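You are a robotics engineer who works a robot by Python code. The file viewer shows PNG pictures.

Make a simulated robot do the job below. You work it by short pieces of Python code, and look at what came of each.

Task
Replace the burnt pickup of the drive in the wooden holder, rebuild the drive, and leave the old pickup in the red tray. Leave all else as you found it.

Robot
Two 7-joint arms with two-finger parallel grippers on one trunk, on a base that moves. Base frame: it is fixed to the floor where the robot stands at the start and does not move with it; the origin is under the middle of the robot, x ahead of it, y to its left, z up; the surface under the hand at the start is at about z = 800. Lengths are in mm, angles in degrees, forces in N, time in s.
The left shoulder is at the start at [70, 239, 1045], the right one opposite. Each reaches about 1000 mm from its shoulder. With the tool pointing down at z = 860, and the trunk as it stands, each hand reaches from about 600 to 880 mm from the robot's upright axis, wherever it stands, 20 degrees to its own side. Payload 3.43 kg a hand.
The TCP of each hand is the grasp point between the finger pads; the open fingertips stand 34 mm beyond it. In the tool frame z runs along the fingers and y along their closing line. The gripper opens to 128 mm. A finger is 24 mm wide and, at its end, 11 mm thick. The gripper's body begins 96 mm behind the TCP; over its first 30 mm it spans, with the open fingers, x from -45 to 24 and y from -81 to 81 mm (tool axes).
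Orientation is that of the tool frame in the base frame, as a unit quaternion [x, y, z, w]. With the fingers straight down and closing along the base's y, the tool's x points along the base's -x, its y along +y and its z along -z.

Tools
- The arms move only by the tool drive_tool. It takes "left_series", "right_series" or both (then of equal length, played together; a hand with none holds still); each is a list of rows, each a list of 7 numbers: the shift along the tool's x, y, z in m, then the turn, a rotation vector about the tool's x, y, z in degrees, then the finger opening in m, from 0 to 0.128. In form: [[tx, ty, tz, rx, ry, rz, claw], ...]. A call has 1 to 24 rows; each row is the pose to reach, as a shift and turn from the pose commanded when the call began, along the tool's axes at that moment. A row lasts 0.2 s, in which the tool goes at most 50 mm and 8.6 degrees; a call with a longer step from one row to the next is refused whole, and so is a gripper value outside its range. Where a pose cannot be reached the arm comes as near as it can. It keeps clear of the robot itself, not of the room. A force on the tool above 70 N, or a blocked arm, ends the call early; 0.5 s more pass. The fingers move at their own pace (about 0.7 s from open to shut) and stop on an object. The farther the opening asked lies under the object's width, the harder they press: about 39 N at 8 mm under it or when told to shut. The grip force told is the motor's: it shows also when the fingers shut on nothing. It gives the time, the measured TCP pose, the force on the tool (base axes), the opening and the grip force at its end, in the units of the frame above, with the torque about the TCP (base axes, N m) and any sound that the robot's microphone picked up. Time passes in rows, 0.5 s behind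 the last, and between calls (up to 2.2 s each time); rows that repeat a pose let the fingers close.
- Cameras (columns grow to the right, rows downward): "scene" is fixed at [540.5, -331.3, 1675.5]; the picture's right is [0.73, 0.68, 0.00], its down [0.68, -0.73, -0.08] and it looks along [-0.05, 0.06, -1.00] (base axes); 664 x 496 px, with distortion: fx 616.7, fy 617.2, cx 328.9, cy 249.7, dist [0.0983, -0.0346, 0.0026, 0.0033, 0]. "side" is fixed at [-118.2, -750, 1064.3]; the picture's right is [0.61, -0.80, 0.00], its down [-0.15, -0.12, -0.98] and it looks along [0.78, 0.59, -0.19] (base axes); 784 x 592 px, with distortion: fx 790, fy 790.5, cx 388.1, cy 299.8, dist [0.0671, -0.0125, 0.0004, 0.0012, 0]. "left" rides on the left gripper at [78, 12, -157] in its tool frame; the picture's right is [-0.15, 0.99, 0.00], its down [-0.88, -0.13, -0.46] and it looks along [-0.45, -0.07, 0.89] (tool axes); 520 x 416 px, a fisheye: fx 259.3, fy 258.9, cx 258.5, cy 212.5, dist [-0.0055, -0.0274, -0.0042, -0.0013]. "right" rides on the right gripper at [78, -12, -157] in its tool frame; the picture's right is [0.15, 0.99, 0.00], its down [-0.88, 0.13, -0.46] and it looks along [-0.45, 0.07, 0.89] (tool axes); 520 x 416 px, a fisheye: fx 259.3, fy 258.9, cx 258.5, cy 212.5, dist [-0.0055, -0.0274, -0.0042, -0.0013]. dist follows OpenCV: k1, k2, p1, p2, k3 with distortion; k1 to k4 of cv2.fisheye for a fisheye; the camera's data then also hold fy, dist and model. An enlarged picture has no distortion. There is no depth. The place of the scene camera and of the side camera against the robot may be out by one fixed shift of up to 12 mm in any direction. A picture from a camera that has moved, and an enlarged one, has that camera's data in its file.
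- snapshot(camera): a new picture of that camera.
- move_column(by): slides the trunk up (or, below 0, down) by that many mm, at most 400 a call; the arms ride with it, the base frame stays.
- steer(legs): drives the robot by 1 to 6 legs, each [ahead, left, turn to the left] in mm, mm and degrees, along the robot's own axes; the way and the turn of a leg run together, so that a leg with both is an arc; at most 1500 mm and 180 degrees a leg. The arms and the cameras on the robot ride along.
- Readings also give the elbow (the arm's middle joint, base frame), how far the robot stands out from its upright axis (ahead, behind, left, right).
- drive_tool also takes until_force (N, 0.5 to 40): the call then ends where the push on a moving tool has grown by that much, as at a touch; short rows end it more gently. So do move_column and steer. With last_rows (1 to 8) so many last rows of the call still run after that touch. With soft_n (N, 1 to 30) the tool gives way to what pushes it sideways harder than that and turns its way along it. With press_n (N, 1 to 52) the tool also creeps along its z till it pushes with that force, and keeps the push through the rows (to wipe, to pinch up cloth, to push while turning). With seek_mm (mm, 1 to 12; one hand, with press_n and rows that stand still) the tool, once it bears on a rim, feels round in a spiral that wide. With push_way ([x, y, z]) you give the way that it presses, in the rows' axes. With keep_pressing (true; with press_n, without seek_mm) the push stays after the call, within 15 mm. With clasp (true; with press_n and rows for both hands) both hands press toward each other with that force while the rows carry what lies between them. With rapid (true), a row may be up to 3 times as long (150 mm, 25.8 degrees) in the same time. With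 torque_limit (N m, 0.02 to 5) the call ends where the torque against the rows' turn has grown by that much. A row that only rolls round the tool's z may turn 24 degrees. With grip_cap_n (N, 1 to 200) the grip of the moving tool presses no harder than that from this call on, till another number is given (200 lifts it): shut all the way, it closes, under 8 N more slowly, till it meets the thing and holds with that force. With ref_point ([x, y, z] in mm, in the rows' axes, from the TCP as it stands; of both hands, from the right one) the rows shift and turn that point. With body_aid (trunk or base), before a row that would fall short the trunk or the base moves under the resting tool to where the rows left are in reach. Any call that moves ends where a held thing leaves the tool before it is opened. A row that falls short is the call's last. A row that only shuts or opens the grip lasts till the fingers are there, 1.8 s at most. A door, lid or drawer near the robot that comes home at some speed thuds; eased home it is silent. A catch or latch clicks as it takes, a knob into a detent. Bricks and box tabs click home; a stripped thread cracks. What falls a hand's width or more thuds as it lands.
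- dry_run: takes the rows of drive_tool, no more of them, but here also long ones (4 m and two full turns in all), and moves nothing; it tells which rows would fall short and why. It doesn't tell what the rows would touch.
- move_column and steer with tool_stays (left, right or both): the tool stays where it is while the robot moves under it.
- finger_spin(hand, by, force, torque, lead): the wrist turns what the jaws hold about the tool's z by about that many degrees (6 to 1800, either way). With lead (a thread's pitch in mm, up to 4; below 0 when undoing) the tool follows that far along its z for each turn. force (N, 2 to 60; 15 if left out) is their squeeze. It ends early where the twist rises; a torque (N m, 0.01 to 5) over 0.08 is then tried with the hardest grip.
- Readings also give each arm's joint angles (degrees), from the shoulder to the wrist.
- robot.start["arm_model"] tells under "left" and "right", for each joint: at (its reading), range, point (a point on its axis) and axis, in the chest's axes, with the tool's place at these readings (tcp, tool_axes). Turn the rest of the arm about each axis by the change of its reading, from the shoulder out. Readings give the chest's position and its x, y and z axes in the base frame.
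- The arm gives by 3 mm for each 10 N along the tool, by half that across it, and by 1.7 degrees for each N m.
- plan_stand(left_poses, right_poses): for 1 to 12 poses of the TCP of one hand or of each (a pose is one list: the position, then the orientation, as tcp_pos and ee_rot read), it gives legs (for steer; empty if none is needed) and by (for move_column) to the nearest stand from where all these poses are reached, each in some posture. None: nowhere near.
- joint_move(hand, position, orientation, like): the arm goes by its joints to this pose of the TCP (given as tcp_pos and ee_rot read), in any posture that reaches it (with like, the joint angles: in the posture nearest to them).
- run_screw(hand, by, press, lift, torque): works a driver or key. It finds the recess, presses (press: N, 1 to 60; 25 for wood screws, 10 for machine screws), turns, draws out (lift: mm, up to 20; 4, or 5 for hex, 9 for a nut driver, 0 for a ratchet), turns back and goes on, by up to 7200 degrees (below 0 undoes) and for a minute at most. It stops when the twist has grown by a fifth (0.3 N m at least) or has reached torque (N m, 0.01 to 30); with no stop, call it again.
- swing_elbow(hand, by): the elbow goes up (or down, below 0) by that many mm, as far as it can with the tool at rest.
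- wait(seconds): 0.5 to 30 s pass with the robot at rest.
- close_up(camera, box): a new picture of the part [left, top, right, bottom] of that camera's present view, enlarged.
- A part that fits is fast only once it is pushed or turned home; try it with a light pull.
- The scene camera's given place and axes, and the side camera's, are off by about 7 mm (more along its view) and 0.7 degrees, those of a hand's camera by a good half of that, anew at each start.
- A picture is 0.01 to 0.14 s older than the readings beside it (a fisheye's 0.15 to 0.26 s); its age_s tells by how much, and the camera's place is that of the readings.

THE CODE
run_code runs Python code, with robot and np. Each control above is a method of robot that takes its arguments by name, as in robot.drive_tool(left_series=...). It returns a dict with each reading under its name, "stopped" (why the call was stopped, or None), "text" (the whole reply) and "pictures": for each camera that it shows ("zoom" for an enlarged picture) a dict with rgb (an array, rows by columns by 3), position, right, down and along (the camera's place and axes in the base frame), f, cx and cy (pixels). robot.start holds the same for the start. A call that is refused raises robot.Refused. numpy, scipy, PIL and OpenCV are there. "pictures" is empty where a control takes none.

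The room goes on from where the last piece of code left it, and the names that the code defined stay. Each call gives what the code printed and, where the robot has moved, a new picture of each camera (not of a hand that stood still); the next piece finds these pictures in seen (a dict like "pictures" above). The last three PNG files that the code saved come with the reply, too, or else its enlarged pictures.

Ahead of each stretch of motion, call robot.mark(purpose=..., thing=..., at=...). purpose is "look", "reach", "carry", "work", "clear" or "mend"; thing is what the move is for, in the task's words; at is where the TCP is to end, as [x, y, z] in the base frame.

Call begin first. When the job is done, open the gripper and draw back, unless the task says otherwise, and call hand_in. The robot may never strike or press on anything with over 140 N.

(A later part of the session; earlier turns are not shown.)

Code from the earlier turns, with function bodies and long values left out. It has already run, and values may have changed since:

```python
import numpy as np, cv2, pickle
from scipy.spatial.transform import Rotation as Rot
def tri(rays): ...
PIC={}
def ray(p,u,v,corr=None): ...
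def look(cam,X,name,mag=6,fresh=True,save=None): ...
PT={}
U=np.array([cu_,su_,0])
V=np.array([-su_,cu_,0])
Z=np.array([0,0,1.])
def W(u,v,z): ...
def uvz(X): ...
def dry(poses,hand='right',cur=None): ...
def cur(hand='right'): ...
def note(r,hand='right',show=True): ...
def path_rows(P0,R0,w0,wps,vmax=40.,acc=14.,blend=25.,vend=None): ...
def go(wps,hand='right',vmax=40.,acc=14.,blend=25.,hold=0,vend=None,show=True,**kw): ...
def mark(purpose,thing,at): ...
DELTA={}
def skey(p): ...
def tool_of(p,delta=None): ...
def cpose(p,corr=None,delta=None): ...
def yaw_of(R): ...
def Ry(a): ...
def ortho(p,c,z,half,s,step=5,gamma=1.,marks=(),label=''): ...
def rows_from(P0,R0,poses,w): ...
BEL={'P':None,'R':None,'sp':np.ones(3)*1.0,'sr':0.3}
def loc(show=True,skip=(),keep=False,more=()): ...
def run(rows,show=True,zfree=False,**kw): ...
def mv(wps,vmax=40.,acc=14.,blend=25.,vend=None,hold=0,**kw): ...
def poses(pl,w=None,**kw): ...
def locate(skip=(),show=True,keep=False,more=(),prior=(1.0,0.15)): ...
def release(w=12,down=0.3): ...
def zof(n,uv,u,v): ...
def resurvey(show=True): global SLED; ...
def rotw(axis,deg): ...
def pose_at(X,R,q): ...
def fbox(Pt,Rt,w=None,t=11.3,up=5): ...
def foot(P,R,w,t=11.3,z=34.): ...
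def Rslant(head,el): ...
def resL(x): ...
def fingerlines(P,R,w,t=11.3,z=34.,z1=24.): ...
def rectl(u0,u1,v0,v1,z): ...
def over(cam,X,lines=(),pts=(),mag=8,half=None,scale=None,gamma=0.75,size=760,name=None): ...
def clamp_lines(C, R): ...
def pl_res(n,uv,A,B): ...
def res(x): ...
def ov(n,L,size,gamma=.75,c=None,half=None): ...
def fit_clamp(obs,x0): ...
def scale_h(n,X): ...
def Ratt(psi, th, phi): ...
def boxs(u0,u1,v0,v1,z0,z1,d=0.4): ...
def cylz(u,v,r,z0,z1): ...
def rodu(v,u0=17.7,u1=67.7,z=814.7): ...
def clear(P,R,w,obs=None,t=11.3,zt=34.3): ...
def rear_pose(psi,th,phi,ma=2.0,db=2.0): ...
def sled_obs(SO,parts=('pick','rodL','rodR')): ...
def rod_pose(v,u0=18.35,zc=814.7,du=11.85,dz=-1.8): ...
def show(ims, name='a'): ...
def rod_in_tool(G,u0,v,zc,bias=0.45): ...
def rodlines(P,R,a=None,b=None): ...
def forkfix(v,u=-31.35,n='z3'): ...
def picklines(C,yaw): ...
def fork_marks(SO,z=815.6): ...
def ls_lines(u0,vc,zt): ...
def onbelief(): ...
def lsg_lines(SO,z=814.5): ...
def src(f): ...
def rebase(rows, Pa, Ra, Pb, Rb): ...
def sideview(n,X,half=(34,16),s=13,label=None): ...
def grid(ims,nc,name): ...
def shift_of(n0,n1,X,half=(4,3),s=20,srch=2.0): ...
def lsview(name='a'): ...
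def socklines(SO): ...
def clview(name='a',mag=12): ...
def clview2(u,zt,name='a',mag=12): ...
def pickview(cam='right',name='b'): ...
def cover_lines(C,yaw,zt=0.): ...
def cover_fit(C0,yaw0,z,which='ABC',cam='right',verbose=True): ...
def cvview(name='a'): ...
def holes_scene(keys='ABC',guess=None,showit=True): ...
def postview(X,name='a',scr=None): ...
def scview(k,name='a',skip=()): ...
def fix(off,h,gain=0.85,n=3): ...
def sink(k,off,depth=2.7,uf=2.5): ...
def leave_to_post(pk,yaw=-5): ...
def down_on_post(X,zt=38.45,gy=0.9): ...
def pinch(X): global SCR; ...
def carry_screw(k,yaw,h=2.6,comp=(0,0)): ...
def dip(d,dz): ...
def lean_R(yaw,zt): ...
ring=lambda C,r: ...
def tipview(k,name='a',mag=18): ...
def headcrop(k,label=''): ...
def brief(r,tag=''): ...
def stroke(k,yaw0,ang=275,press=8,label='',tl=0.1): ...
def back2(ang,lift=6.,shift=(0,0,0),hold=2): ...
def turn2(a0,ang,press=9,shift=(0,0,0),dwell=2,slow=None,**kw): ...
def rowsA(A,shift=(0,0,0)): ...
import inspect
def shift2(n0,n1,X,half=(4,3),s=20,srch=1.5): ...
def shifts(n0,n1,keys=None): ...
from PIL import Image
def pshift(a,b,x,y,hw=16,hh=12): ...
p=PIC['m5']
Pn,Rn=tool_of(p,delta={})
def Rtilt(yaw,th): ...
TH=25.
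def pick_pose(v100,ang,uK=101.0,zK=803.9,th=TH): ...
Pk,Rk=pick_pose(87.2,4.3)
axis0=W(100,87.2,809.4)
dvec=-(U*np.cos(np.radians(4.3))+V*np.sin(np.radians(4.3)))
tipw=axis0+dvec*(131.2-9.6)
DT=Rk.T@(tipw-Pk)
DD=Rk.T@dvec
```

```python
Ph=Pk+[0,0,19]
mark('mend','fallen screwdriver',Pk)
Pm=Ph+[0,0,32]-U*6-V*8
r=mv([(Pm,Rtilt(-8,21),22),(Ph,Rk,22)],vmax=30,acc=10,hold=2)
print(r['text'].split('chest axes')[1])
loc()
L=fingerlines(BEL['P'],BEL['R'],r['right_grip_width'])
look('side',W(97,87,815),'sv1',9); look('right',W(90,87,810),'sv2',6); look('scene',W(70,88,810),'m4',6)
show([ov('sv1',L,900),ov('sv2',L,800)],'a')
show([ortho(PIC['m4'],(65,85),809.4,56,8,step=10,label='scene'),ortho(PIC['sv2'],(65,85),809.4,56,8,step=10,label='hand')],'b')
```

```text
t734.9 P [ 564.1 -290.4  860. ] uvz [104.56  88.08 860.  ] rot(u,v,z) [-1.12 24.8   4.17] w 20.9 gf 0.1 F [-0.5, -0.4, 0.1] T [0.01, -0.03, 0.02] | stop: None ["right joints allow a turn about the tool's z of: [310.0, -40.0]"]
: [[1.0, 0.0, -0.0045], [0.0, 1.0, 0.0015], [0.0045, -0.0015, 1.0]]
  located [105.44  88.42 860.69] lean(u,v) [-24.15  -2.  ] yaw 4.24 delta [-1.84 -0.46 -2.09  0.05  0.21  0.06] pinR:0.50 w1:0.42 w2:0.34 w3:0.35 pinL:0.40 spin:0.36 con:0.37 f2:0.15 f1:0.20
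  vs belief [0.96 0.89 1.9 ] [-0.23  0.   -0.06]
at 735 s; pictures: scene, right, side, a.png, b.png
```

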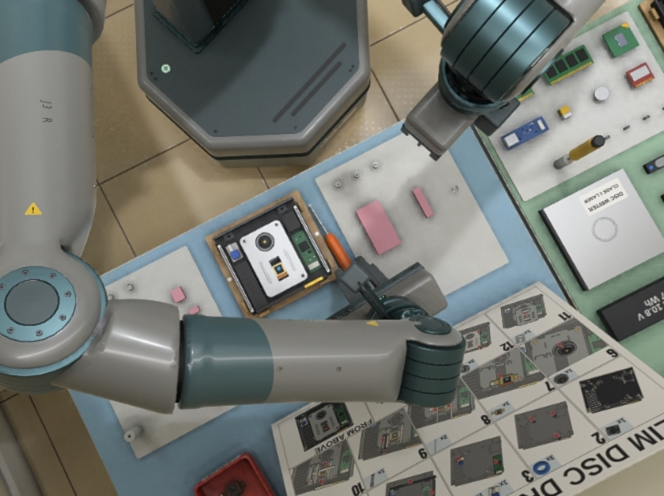

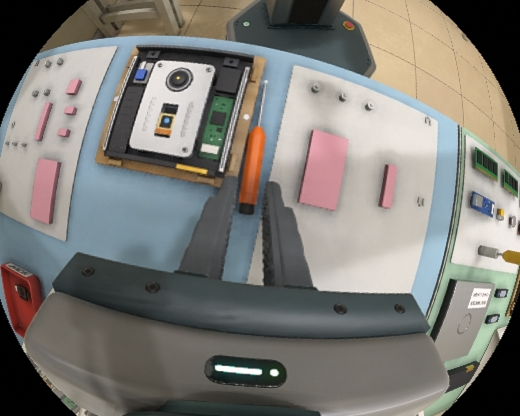

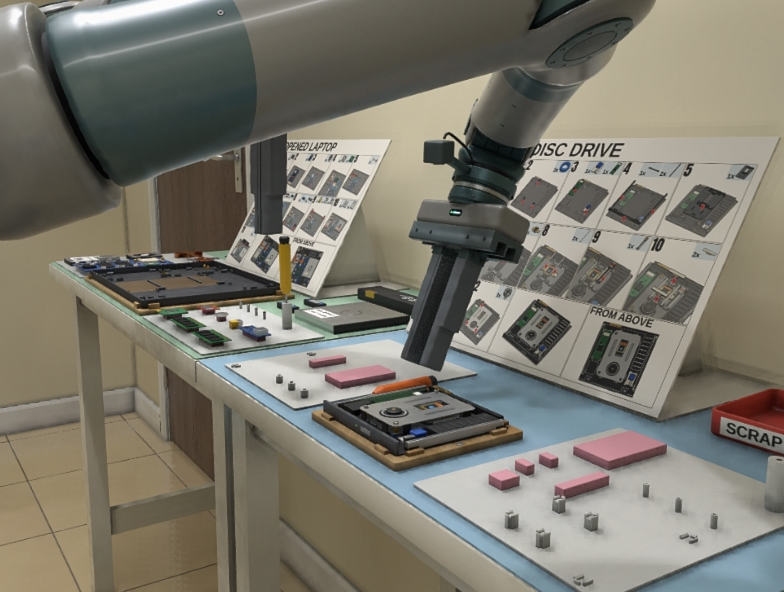

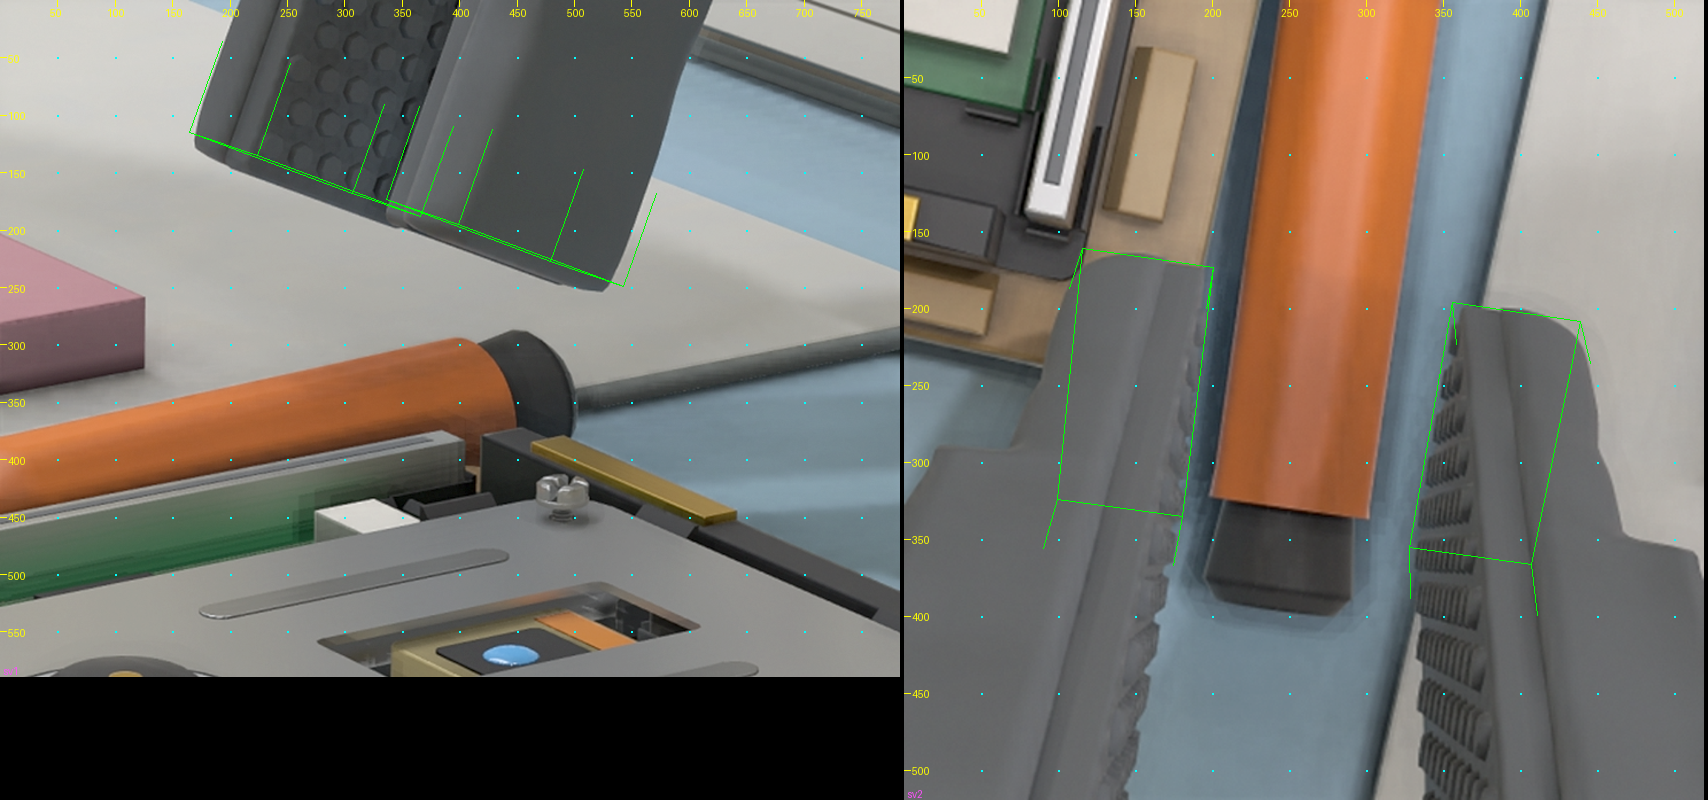

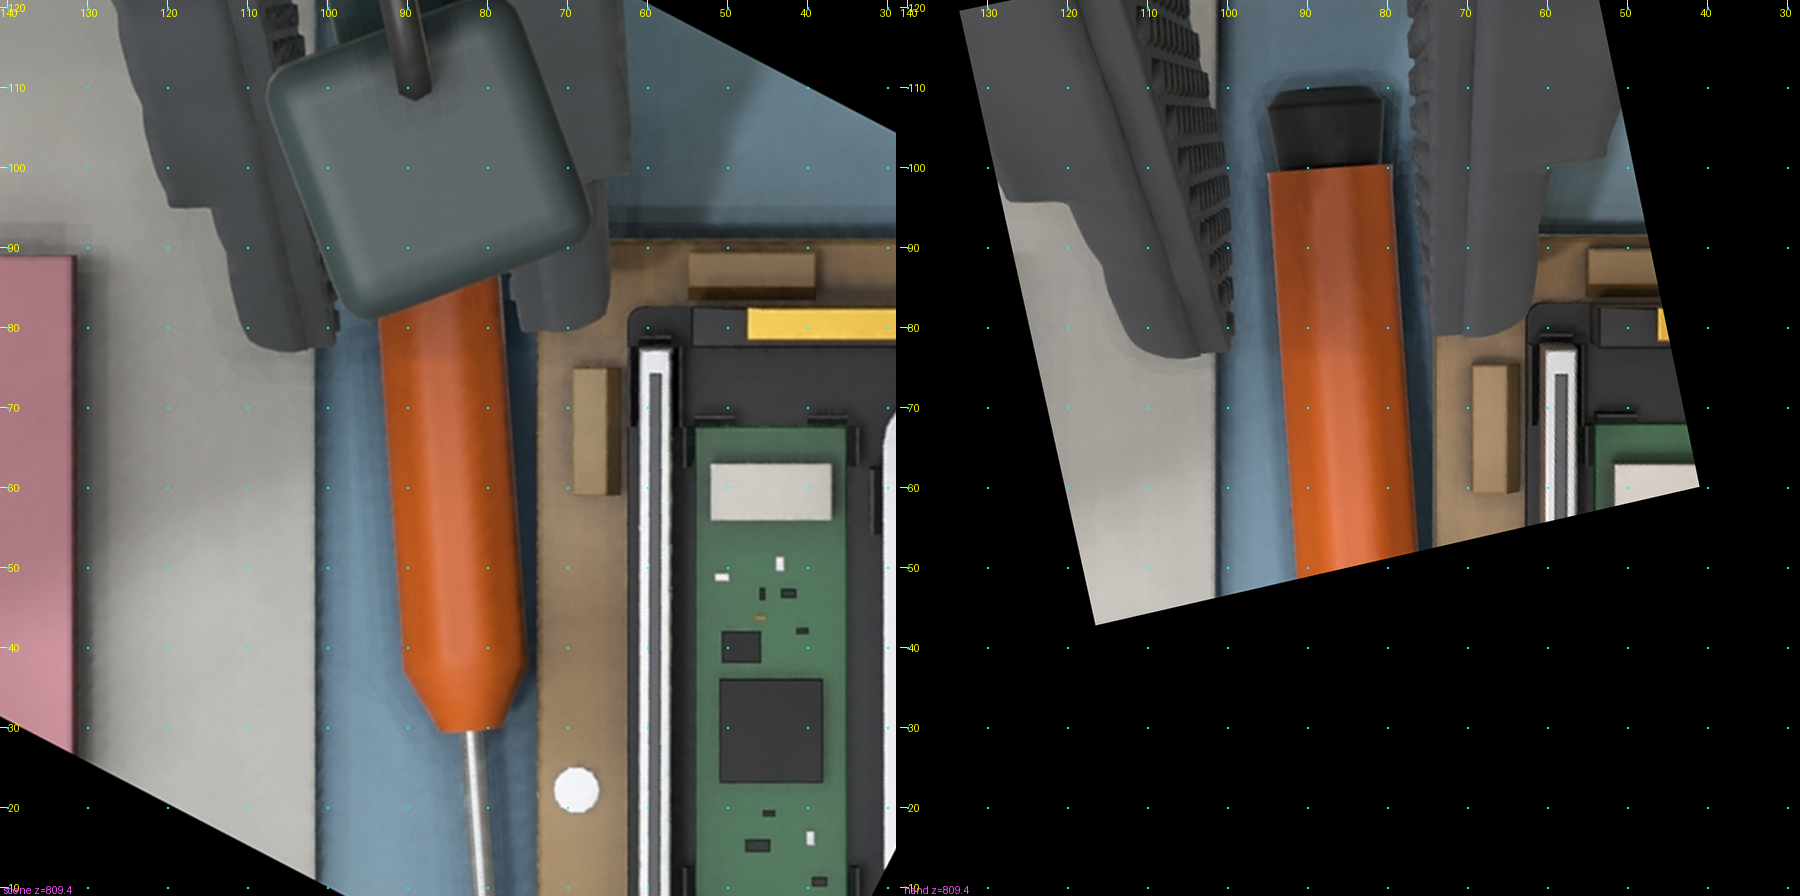

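```python
p=PIC['s0a']; print(p['f'],p['cx'],p['cy'])
def match_box(cam,p,box,f0):
    box=np.array(box,float)
    for it in range(5):
        q=robot.close_up(camera=cam,box=[float(b) for b in box])['pictures']['zoom']
        if abs(q['f']-p['f'])<0.6 and abs(q['cx']-p['cx'])<0.15 and abs(q['cy']-p['cy'])<0.15: break
        m=q['f']/f0; k=q['f']/p['f']; w=(box[2]-box[0])*k; h=w*p['rgb'].shape[0]/p['rgb'].shape[1]
        cxn=(box[0]+box[2])/2+((q['cx']-q['rgb'].shape[1]/2)/m-(p['cx']-p['rgb'].shape[1]/2)/(p['f']/f0))
        cyn=(box[1]+box[3])/2+((q['cy']-q['rgb'].shape[0]/2)/m-(p['cy']-p['rgb'].shape[0]/2)/(p['f']/f0))
        box=np.array([cxn-w/2,cyn-h/2,cxn+w/2,cyn+h/2])
    print(box,q['f'],q['cx'],q['cy'],q['rgb'].shape); q=dict(q); q['cam']=cam; return q,box
mag=p['f']/616.7; l=328.9-p['cx']/mag; t=249.7-p['cy']/mag
PIC['n5'],BOXS=match_box('scene',p,[l,t,l+664/mag,t+498/mag],616.7)
im=np.hstack([PIC['s0a']['rgb'],PIC['n5']['rgb']]); Image.fromarray(im).resize((int(im.shape[1]*1.45),int(im.shape[0]*1.45)),Image.LANCZOS).save('a.png')
```

```text
3704.1 653.0 208.3
[220.03 214.99 330.73 298.02] 3704.1 653.0 208.3 (498, 664, 3)
at 735 s; pictures: a.png
```

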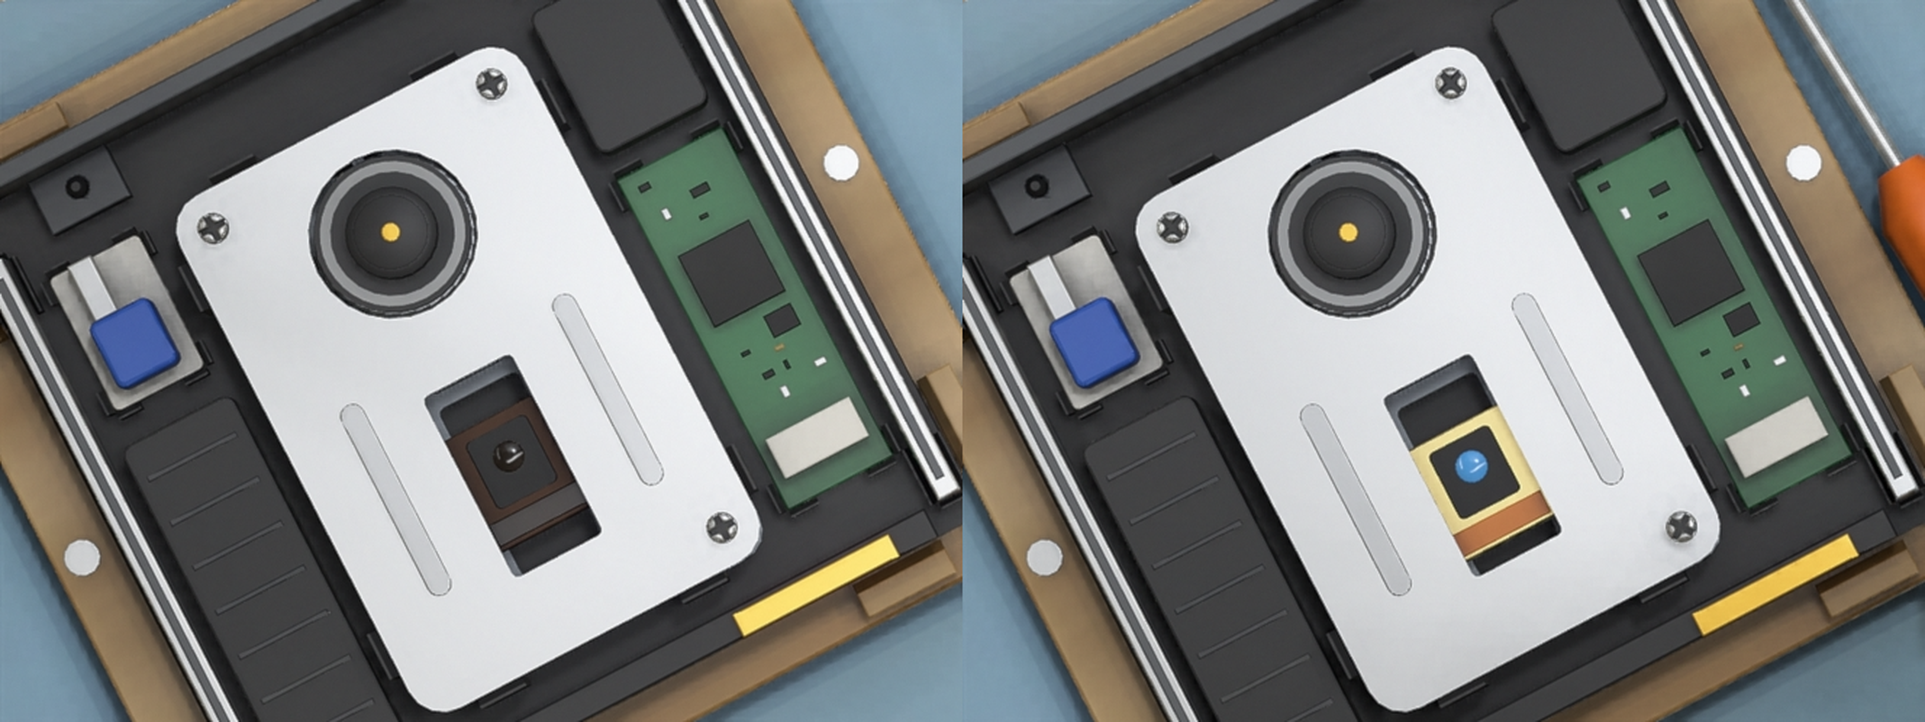

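```python
def ps2(a,b,x,y,hw=10,hh=10,sr=5):
    g=lambda im:cv2.cvtColor(im,cv2.COLOR_RGB2GRAY).astype(np.float32)
    hp=lambda im:cv2.GaussianBlur(im,(0,0),0.9)-cv2.GaussianBlur(im,(0,0),3.0)
    pad=lambda x:cv2.copyMakeBorder(x,40,40,40,40,cv2.BORDER_REPLICATE)
    A=pad(hp(np.sqrt(g(a)))); B=pad(hp(np.sqrt(g(b)))); S=16; x+=40; y+=40
    T=cv2.resize(A[y-hh:y+hh,x-hw:x+hw],None,fx=S,fy=S,interpolation=cv2.INTER_CUBIC)
    I=cv2.resize(B[y-hh-sr:y+hh+sr,x-hw-sr:x+hw+sr],None,fx=S,fy=S,interpolation=cv2.INTER_CUBIC)
    m=cv2.matchTemplate(I,T,cv2.TM_CCOEFF_NORMED); j,i=np.unravel_index(m.argmax(),m.shape)
    return (i/S-sr)/4.3,(j/S-sr)/4.3,m.max()
FS={'H pinL':(841,162),'H pinR':(81,557),'B knob':(77,187),'B block':(610,145),'B block2':(700,100),'B gold1':(742,625),'B gold2':(892,545),'B rib':(155,476),'B rib2':(340,660),'B ribc':(228,403),
    'railL end':(940,485),'railL mid':(830,270),'railL top':(715,50),'railR':(110,500),'railR2':(190,665),'railR end':(12,285),
    'pcb1':(667,213),'pcb2':(785,391),'pcb3':(820,362),'pcb con':(850,405),'sol':(100,325),'sol2':(170,365),'sol plunger':(85,262),'spindle':(390,232),'cover1':(563,302),'cover2':(440,588),'scrA':(212,228),'scrB':(491,84)}
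a=PIC['s0a']['rgb']; res_={}
for k,(x,y) in FS.items(): res_[k]=[ps2(a,PIC[n]['rgb'],int(x/1.45),int(y/1.45)) for n in ('s43','sv','n5')]
for j,n in enumerate(('s43','sv','n5')):
    ks=[k for k in FS if k.startswith('B ') and res_[k][j][2]>0.9]
    Am=[];bm=[]
    for k in ks:
        x,y=np.array(FS[k])/1.45/4.3; Am+=[[1,0,-y],[0,1,x]]; bm+=list(res_[k][j][:2])
    sol_=np.linalg.lstsq(np.array(Am),np.array(bm),rcond=None)[0]
    for k in FS:
        x,y=np.array(FS[k])/1.45/4.3; d=np.array(res_[k][j][:2])-np.array([[1,0,-y],[0,1,x]])@sol_
        res_[k][j]=(d@[0.467,0.884],d@[0.884,-0.467],res_[k][j][2])
print('du,dv against the base:   s43 / sv / now')
for k in FS: print('%-12s'%k,'   '.join('%5.2f %5.2f (%.2f)'%v for v in res_[k]))
```

```text
du,dv against the base:   s43 / sv / now
H pinL        0.31 -0.31 (0.99)   -0.41  0.04 (1.00)    0.34  0.39 (0.99)
H pinR        0.36 -0.31 (0.99)   -0.31  0.03 (0.99)    0.33  0.38 (0.99)
B knob        0.00  0.01 (0.99)    0.01  0.02 (0.99)    0.00  0.01 (0.99)
B block       0.01  0.02 (0.99)   -0.02  0.01 (0.99)    0.01  0.02 (0.99)
B block2     -0.01 -0.03 (0.99)   -0.02  0.01 (0.99)   -0.01  0.00 (0.99)
B gold1      -0.00 -0.02 (1.00)    0.01  0.00 (1.00)   -0.01 -0.02 (1.00)
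B gold2      -0.02  0.00 (1.00)    0.01  0.02 (0.99)   -0.02  0.00 (1.00)
B rib        -0.01 -0.00 (0.97)    0.01 -0.02 (0.98)   -0.01 -0.05 (0.97)
B rib2       -0.01 -0.01 (0.96)   -0.01 -0.04 (0.98)   -0.02  0.00 (0.97)
B ribc        0.04  0.03 (0.95)   -0.01 -0.01 (0.98)    0.06  0.03 (0.97)
railL end    -0.01 -0.00 (0.99)   -0.03  0.02 (1.00)   -0.10 -0.13 (0.99)
railL mid     1.77 -0.02 (1.00)   -0.87  0.02 (1.00)    1.16 -0.04 (1.00)
railL top     1.27 -0.00 (1.00)    0.13  0.01 (1.00)   -0.61  0.09 (1.00)
railR         1.83 -0.02 (1.00)    0.21  0.01 (1.00)   -0.94  0.01 (1.00)
railR2        1.82 -0.02 (1.00)   -0.32  0.02 (1.00)   -0.94  0.01 (1.00)
railR end     0.05  0.00 (0.99)    0.04  0.00 (0.99)    0.72 -0.01 (0.97)
pcb1          0.01  0.00 (1.00)    0.03  0.02 (0.99)   -0.04 -0.02 (0.99)
pcb2          0.00  0.00 (0.99)   -0.02 -0.00 (1.00)    0.00  0.01 (1.00)
pcb3          0.00 -0.00 (1.00)   -0.01 -0.01 (0.98)   -0.01  0.03 (0.99)
pcb con      -0.01 -0.01 (1.00)   -0.02  0.02 (1.00)    0.01 -0.01 (1.00)
sol          -0.00  0.00 (0.99)    0.01 -0.01 (1.00)   -0.02  0.00 (0.99)
sol2         -0.01 -0.01 (0.99)    0.00  0.00 (0.99)   -0.01 -0.00 (0.99)
sol plunger   0.00 -0.02 (1.00)    0.01 -0.02 (1.00)    0.00 -0.02 (0.99)
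spindle      -0.07  0.23 (1.00)   -0.24 -0.13 (1.00)    0.02 -0.31 (1.00)
cover1        0.48 -0.11 (0.38)   -0.16  0.11 (0.99)    0.03 -0.00 (0.98)
cover2       -0.43  0.49 (0.34)    0.04  0.24 (0.98)    0.13  0.06 (0.96)
scrA          0.74 -1.84 (0.16)   -0.18 -0.12 (0.79)   -0.08  0.05 (0.26)
scrB          1.25 -0.13 (0.17)   -0.22 -0.03 (0.79)   -0.07  0.05 (0.45)
at 735 s; pictures: none, as the robot has not moved
```

```python
Pk,Rk=pick_pose(87.2,4.3,uK=99.8,zK=805.0)
P0=BEL['P'].copy()
pl=[(np.r_[Pk[:2],P0[2]-3],Rk)]+[(Pk+[0,0,z],Rk) for z in (12,8,4.5,2,0,0)]
mark('mend','fallen screwdriver',Pk)
r=poses(pl,w=22,until_force=4)
loc()
print('K',uvz(BEL['P']+BEL['R']@np.array([-12,0,34.])))
L=fingerlines(BEL['P'],BEL['R'],r['right_grip_width'])
look('side',W(97,87,812),'sv1',9); look('right',W(90,87,810),'sv2',6)
show([ov('sv1',L,900),ov('sv2',L,800)],'a')
```

```text
t736.6 P [ 561.5 -291.5  841.2] uvz [102.5   86.15 841.2 ] rot(u,v,z) [-1.12 24.8   4.17] w 20.9 gf 0.1 F [0.1, -0.3, -0.1] T [-0.03, -0.03, 0.0] | stop: None ["right joints allow a turn about the tool's z of: [310.0, -40.0]"]
  located [102.88  86.38 841.02] lean(u,v) [-24.18  -1.94] yaw 4.24 delta [-0.63  0.17 -1.69 -0.07  0.19  0.06] pinR:0.36 w1:0.40 w2:0.27 w3:0.27 pinL:0.46 spin:0.39 con:0.27 f2:0.17 f1:0.20
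  vs belief [-0.41 -1.07  0.13] [-0.16  0.03 -0.06]
K [ 99.37  86.02 805.13]
at 737 s; pictures: scene, right, side, a.png
```

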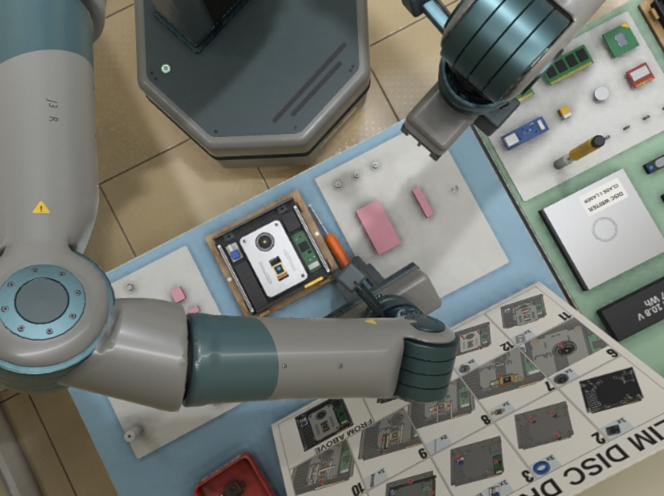

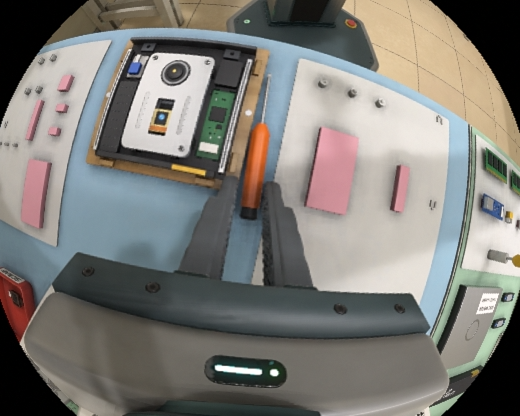

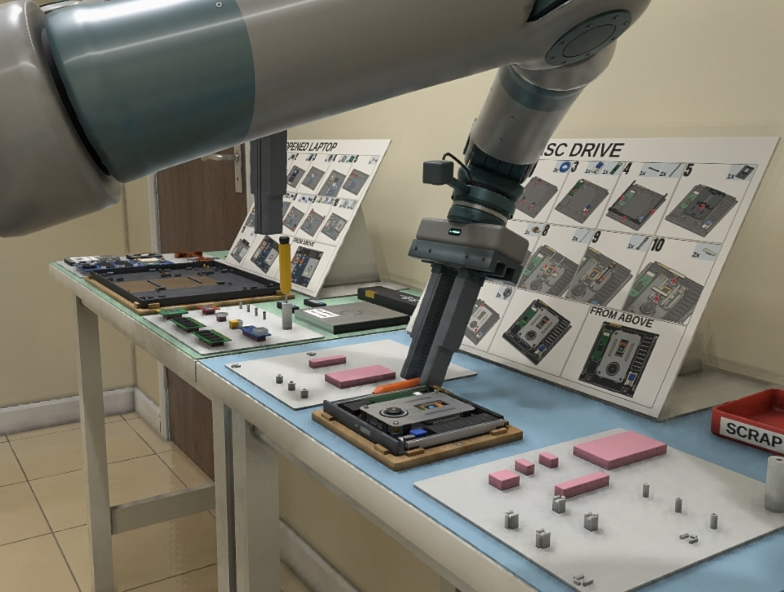

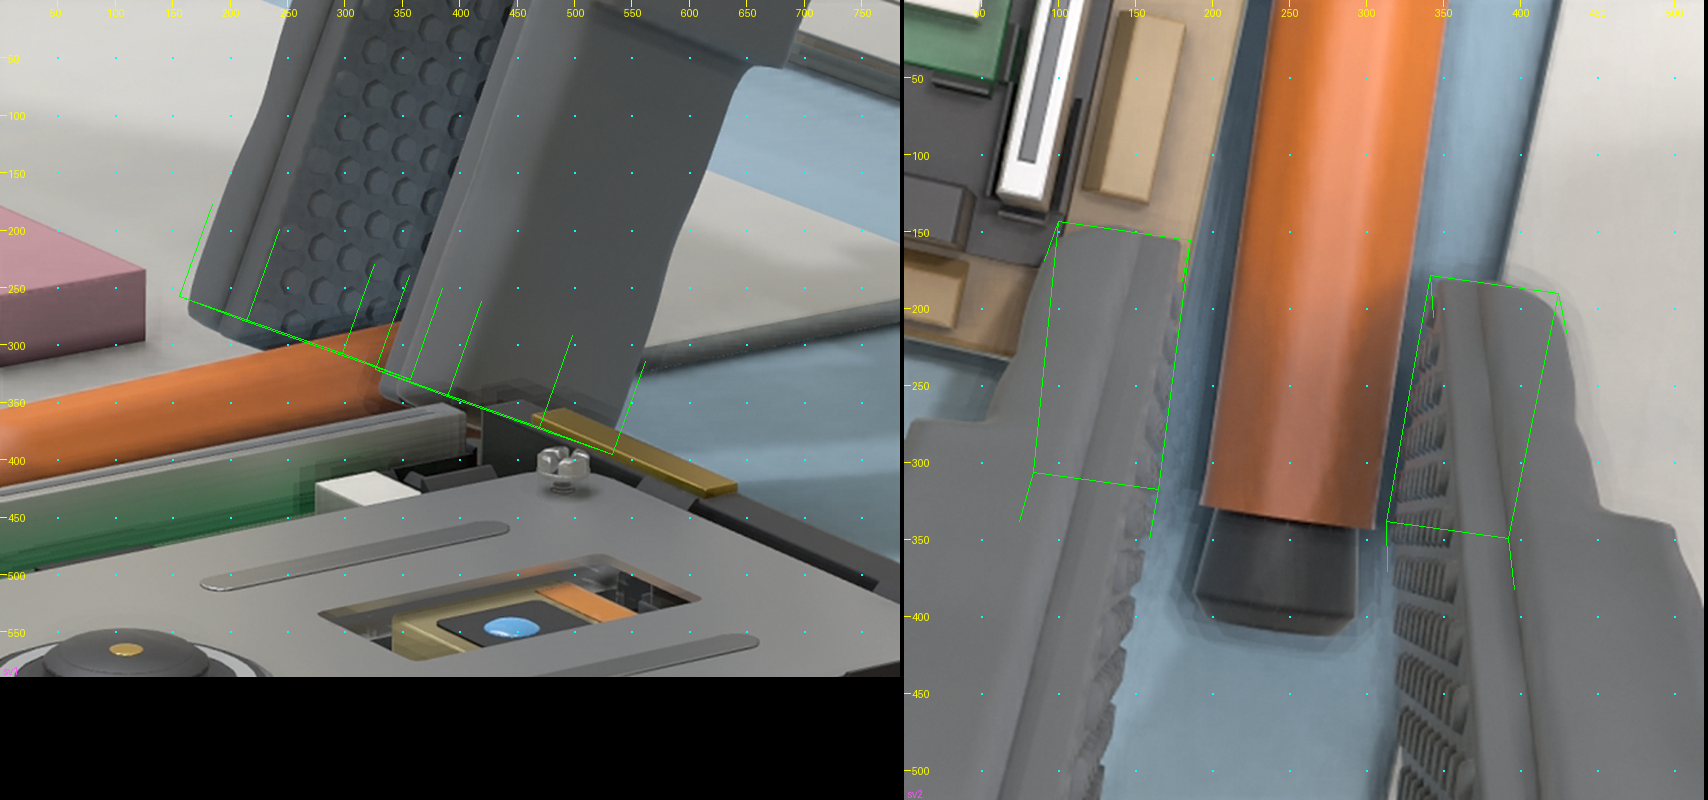

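```python
P0,R0=BEL['P'].copy(),BEL['R'].copy(); P1=P0+V*1.2
rows=rows_from(P0,R0,[(P1,R0)],20.9)
rows+=[rows[0][:6]+[0.0]]*5
r=run(rows,grip_cap_n=30)
if r['right_grip_width']>12:
    P1=BEL['P'].copy()
    r=poses([(P1+[0,0,z],R0) for z in (1.5,5,12,22,30,33,33)],w=0)
loc()
look('side',W(60,87,842),'sv1',4); look('right',W(50,87,842),'sv2',2.5)
show([ov('sv1',[],900),ov('sv2',[],800)],'a')
```

```text
t739.2 P [ 562.2 -290.8  840.4] uvz [102.92  87.05 840.4 ] rot(u,v,z) [-1.   24.82  4.17] w 14.8 gf 26.5 F [-0.7, -0.5, 0.3] T [0.01, -0.02, -0.02] | stop: None ["right joints allow a turn about the tool's z of: [310.0, -40.0]"]
t740.7 P [ 561.9 -289.7  872.5] uvz [102.26  87.98 872.5 ] rot(u,v,z) [-1.   24.82  4.17] w 14.8 gf 26.1 F [-0.9, -0.1, -0.7] T [0.0, 0.01, -0.03] | stop: None ["right joints allow a turn about the tool's z of: [310.0, -40.0]"]
  located [103.36  87.29 871.96] lean(u,v) [-24.12  -1.78] yaw 4.24 delta [-0.77 -0.88 -0.03 -0.11 -0.02  0.02] pinR:0.58 w1:0.51 w2:0.35 w3:0.36 pinL:0.39 spin:0.50 con:0.32 f2:0.47 f1:0.38
  vs belief [ 0.49 -0.29 -2.05] [ 0.17 -0.06 -0.  ]
at 741 s; pictures: scene, right, side, a.png
```

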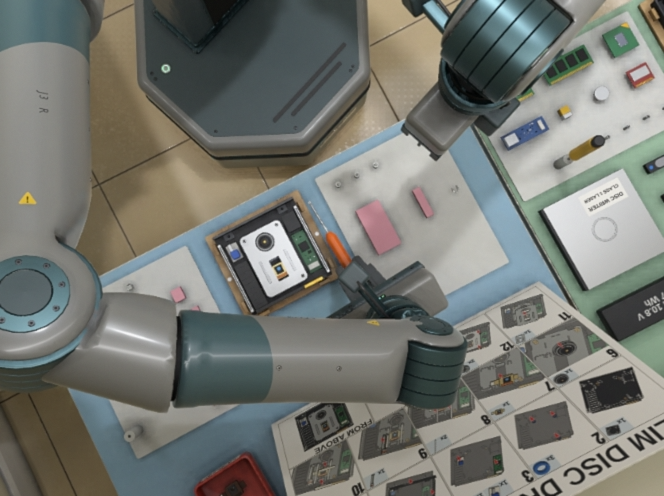

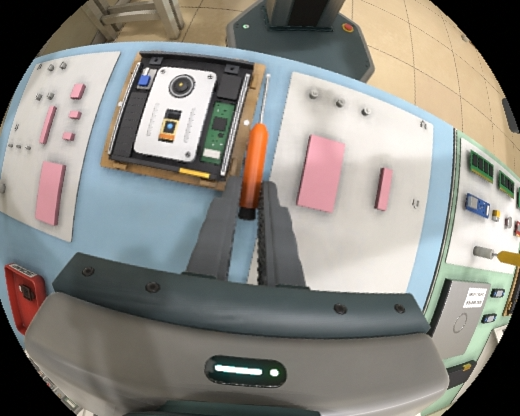

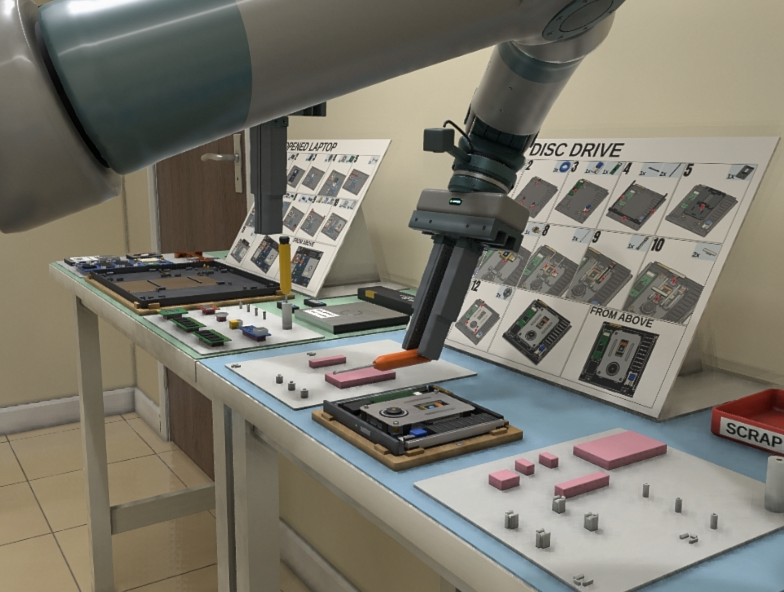

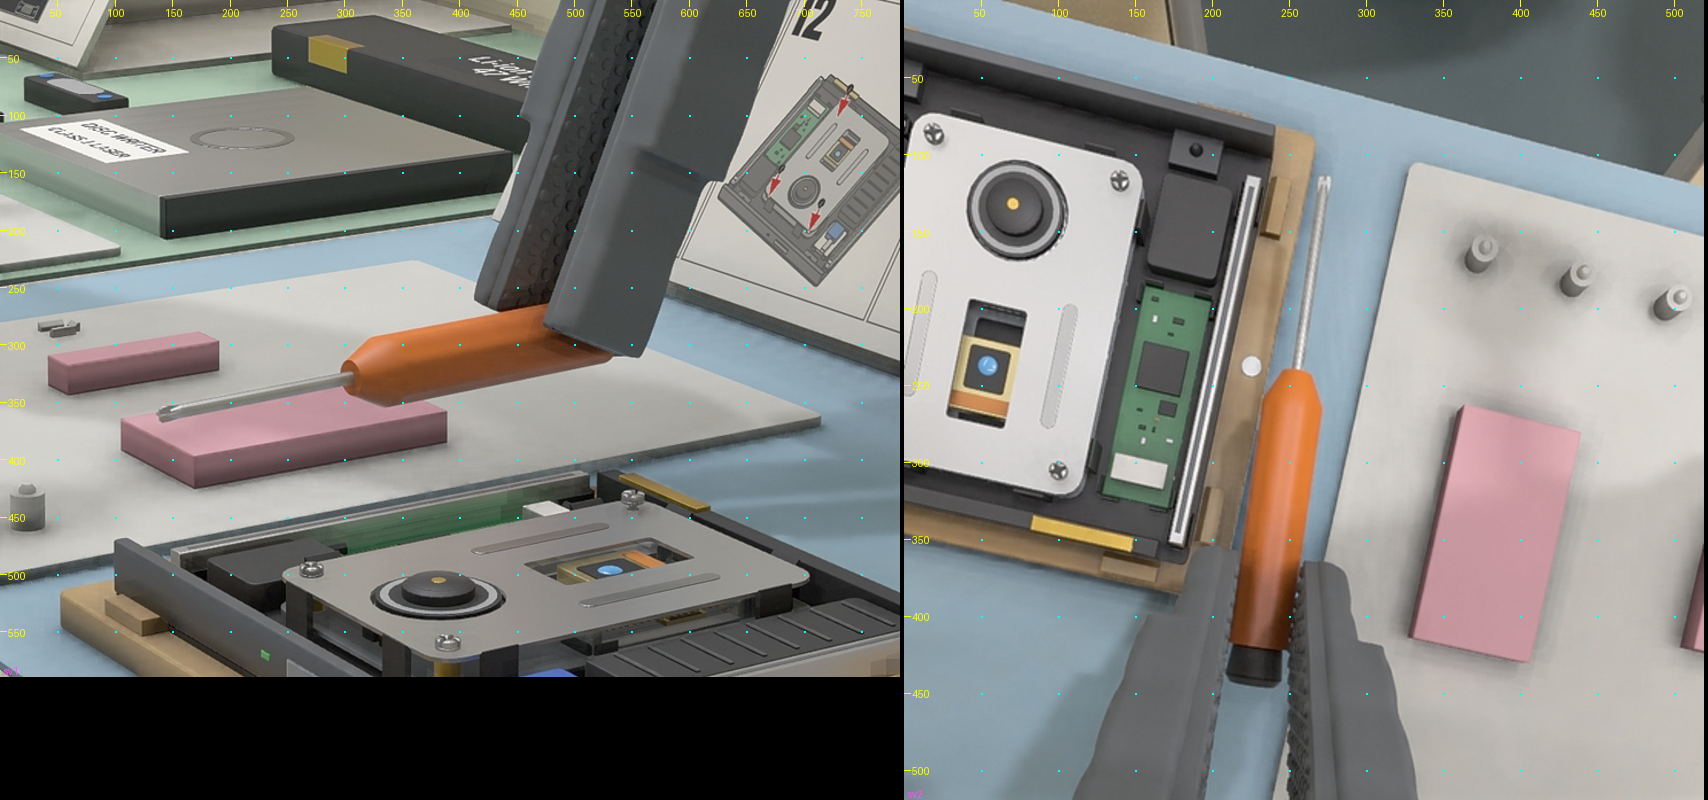

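```python
Pt,Rt=BEL['P'].copy(),BEL['R'].copy()
tipw=tri([ray(PIC['sv1'],136,362),ray(PIC['sv2'],273.5,114)]); neck=tri([ray(PIC['sv1'],305,330),ray(PIC['sv2'],256,240)])
print(tipw,neck)
tipw=tipw[0] if isinstance(tipw,tuple) else tipw; neck=neck[0] if isinstance(neck,tuple) else neck
print(uvz(tipw),uvz(neck),np.linalg.norm(tipw-neck))
print(Rt.T@(tipw-Pt),Rt.T@(neck-Pt))
g=Rt.T@(W(100,87.2,809.4+31)-Pt); print(g)
```

```text
(array([ 444.92, -256.25,  838.57]), [0.45135166827698436, 0.4513516682770158]) (array([ 492.44, -270.3 ,  838.62]), [0.2733360373267629, 0.27333603732696127])
[-19.08  79.13 838.57] [ 30.36  82.29 838.62] 49.54561102350216
[97.15  0.9  82.07] [52.26  0.4  61.11]
[-10.28   0.16  30.03]
at 741 s; pictures: none, as the robot has not moved
```

```python
DT=np.array([98.0,0.9,82.5]); DD=np.array([0.906,0.01,0.423]); DD/=np.linalg.norm(DD)
def upright(hd):
    R=Rtilt(hd,TH-90); d=R@DD; ax=np.cross(d,-Z)
    return Rot.from_rotvec(ax).as_matrix()@R
Rs=upright(-25); Ps=np.r_[PT['hole'][:2],847.]-Rs@DT; print(Rs@DD,uvz(Ps))
wps=[(W(102,50,935),Rtilt(0,12),0),(W(108,-130,992),Rtilt(-14,-35),0),(Ps+[0,0,16]+V*12,Rtilt(-24,-63),0),(Ps,Rs,0)]
rows=path_rows(Pt,Rt,0,wps,vmax=36,acc=9,blend=40)
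print(len(rows))
for w_ in rows:
    Pq=Pt+Rt@np.array(w_[:3])*1000; Rq=Rt@Rot.from_rotvec(np.radians(w_[3:6])).as_matrix()
    print(np.round(uvz(Pq)),np.round(uvz(Pq+Rq@DT)))
print(robot.dry_run(right_series=rows)['text'])
```

```text
[ 0.  0. -1.] [ 116.69 -257.25  970.7 ]
19
[103.  85. 876.] [-20.  77. 841.]
[103.  78. 888.] [-18.  72. 847.]
[103.  67. 907.] [-16.  63. 858.]
[102.  50. 928.] [-11.  50. 868.]
[103.  28. 942.] [ -4.  31. 871.]
[103.   5. 949.] [  5.  10. 867.]
[104. -18. 957.] [ 15. -11. 865.]
[105. -41. 964.] [ 26. -33. 863.]
[106. -64. 971.] [ 38. -55. 863.]
[107. -87. 979.] [ 51. -78. 863.]
[ 107. -111.  986.] [  65. -101.  865.]
[ 109. -134.  990.] [  79. -126.  866.]
[ 110. -158.  991.] [  93. -154.  864.]
[ 112. -183.  990.] [ 107. -182.  862.]
[ 114. -207.  988.] [ 122. -211.  861.]
[ 115. -229.  987.] [ 134. -236.  860.]
[ 116. -245.  982.] [ 142. -256.  857.]
[ 117. -255.  974.] [ 146. -268.  850.]
[ 117. -257.  971.] [ 147. -272.  847.]
every row is in reach
at 741 s; pictures: scene, side
```

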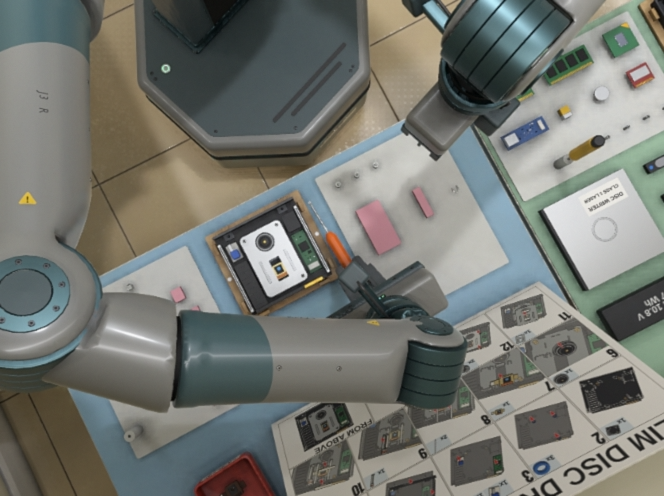

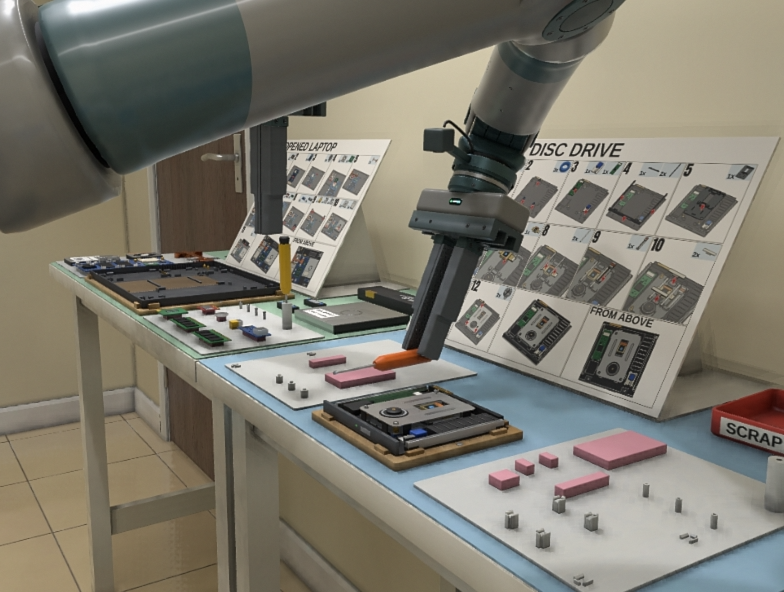

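```python
Ps=np.r_[PT['hole'][:2],850.]-Rs@DT
wps=[(W(102,55,942),Rtilt(0,12),0),(W(108,-130,1004),Rtilt(-14,-35),0),(Ps+[0,0,22]+V*12,Rtilt(-24,-63),0),(Ps,Rs,0)]
mark('mend','fallen screwdriver',Ps)
r=mv(wps,vmax=34,acc=9,blend=40,hold=3)
print([l for l in r['text'].split('\n') if 'right' in l or 'heard' in l])
look('side',PT['hole']+[0,0,8],'sv1',10); look('right',PT['hole']+[0,0,8],'sv2',8); look('scene',PT['hole']+[0,0,8],'sv3',10)
show([ov('sv1',[],700),ov('sv2',[],600),ov('sv3',[],600)],'a')
```

```text
t745.4 P [ 455.9 -617.   974.9] uvz [ 115.37 -255.81  974.9 ] rot(u,v,z) [-14.8  -63.77 -22.17] w 14.8 gf 26.4 F [-0.3, -0.1, -0.6] T [0.01, 0.02, 0.02] | stop: None ["right joints allow a turn about the tool's z of: [310.0, -70.0]"]
['right_tcp_pos: [455.9, -617.0, 974.9]', 'right_ee_rot: [0.323, 0.779, -0.211, 0.494]', 'right_ft_force: [-0.3, -0.1, -0.6]', 'right_mean force: [-0.07, -0.08, -0.47]', 'right_torque: [0.01, 0.02, 0.02]', 'right_grip_width: 14.8', 'right_grip_force: 26.4', 'right_joint angles: [-19.6, 74.0, 38.7, 141.7, -152.3, 99.8, -111.6]', 'right_elbow: [59.9, -654.1, 942.2]', "right joints allow a turn about the tool's z of: [310.0, -70.0]"]
at 745 s; pictures: scene, right, side, a.png
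```

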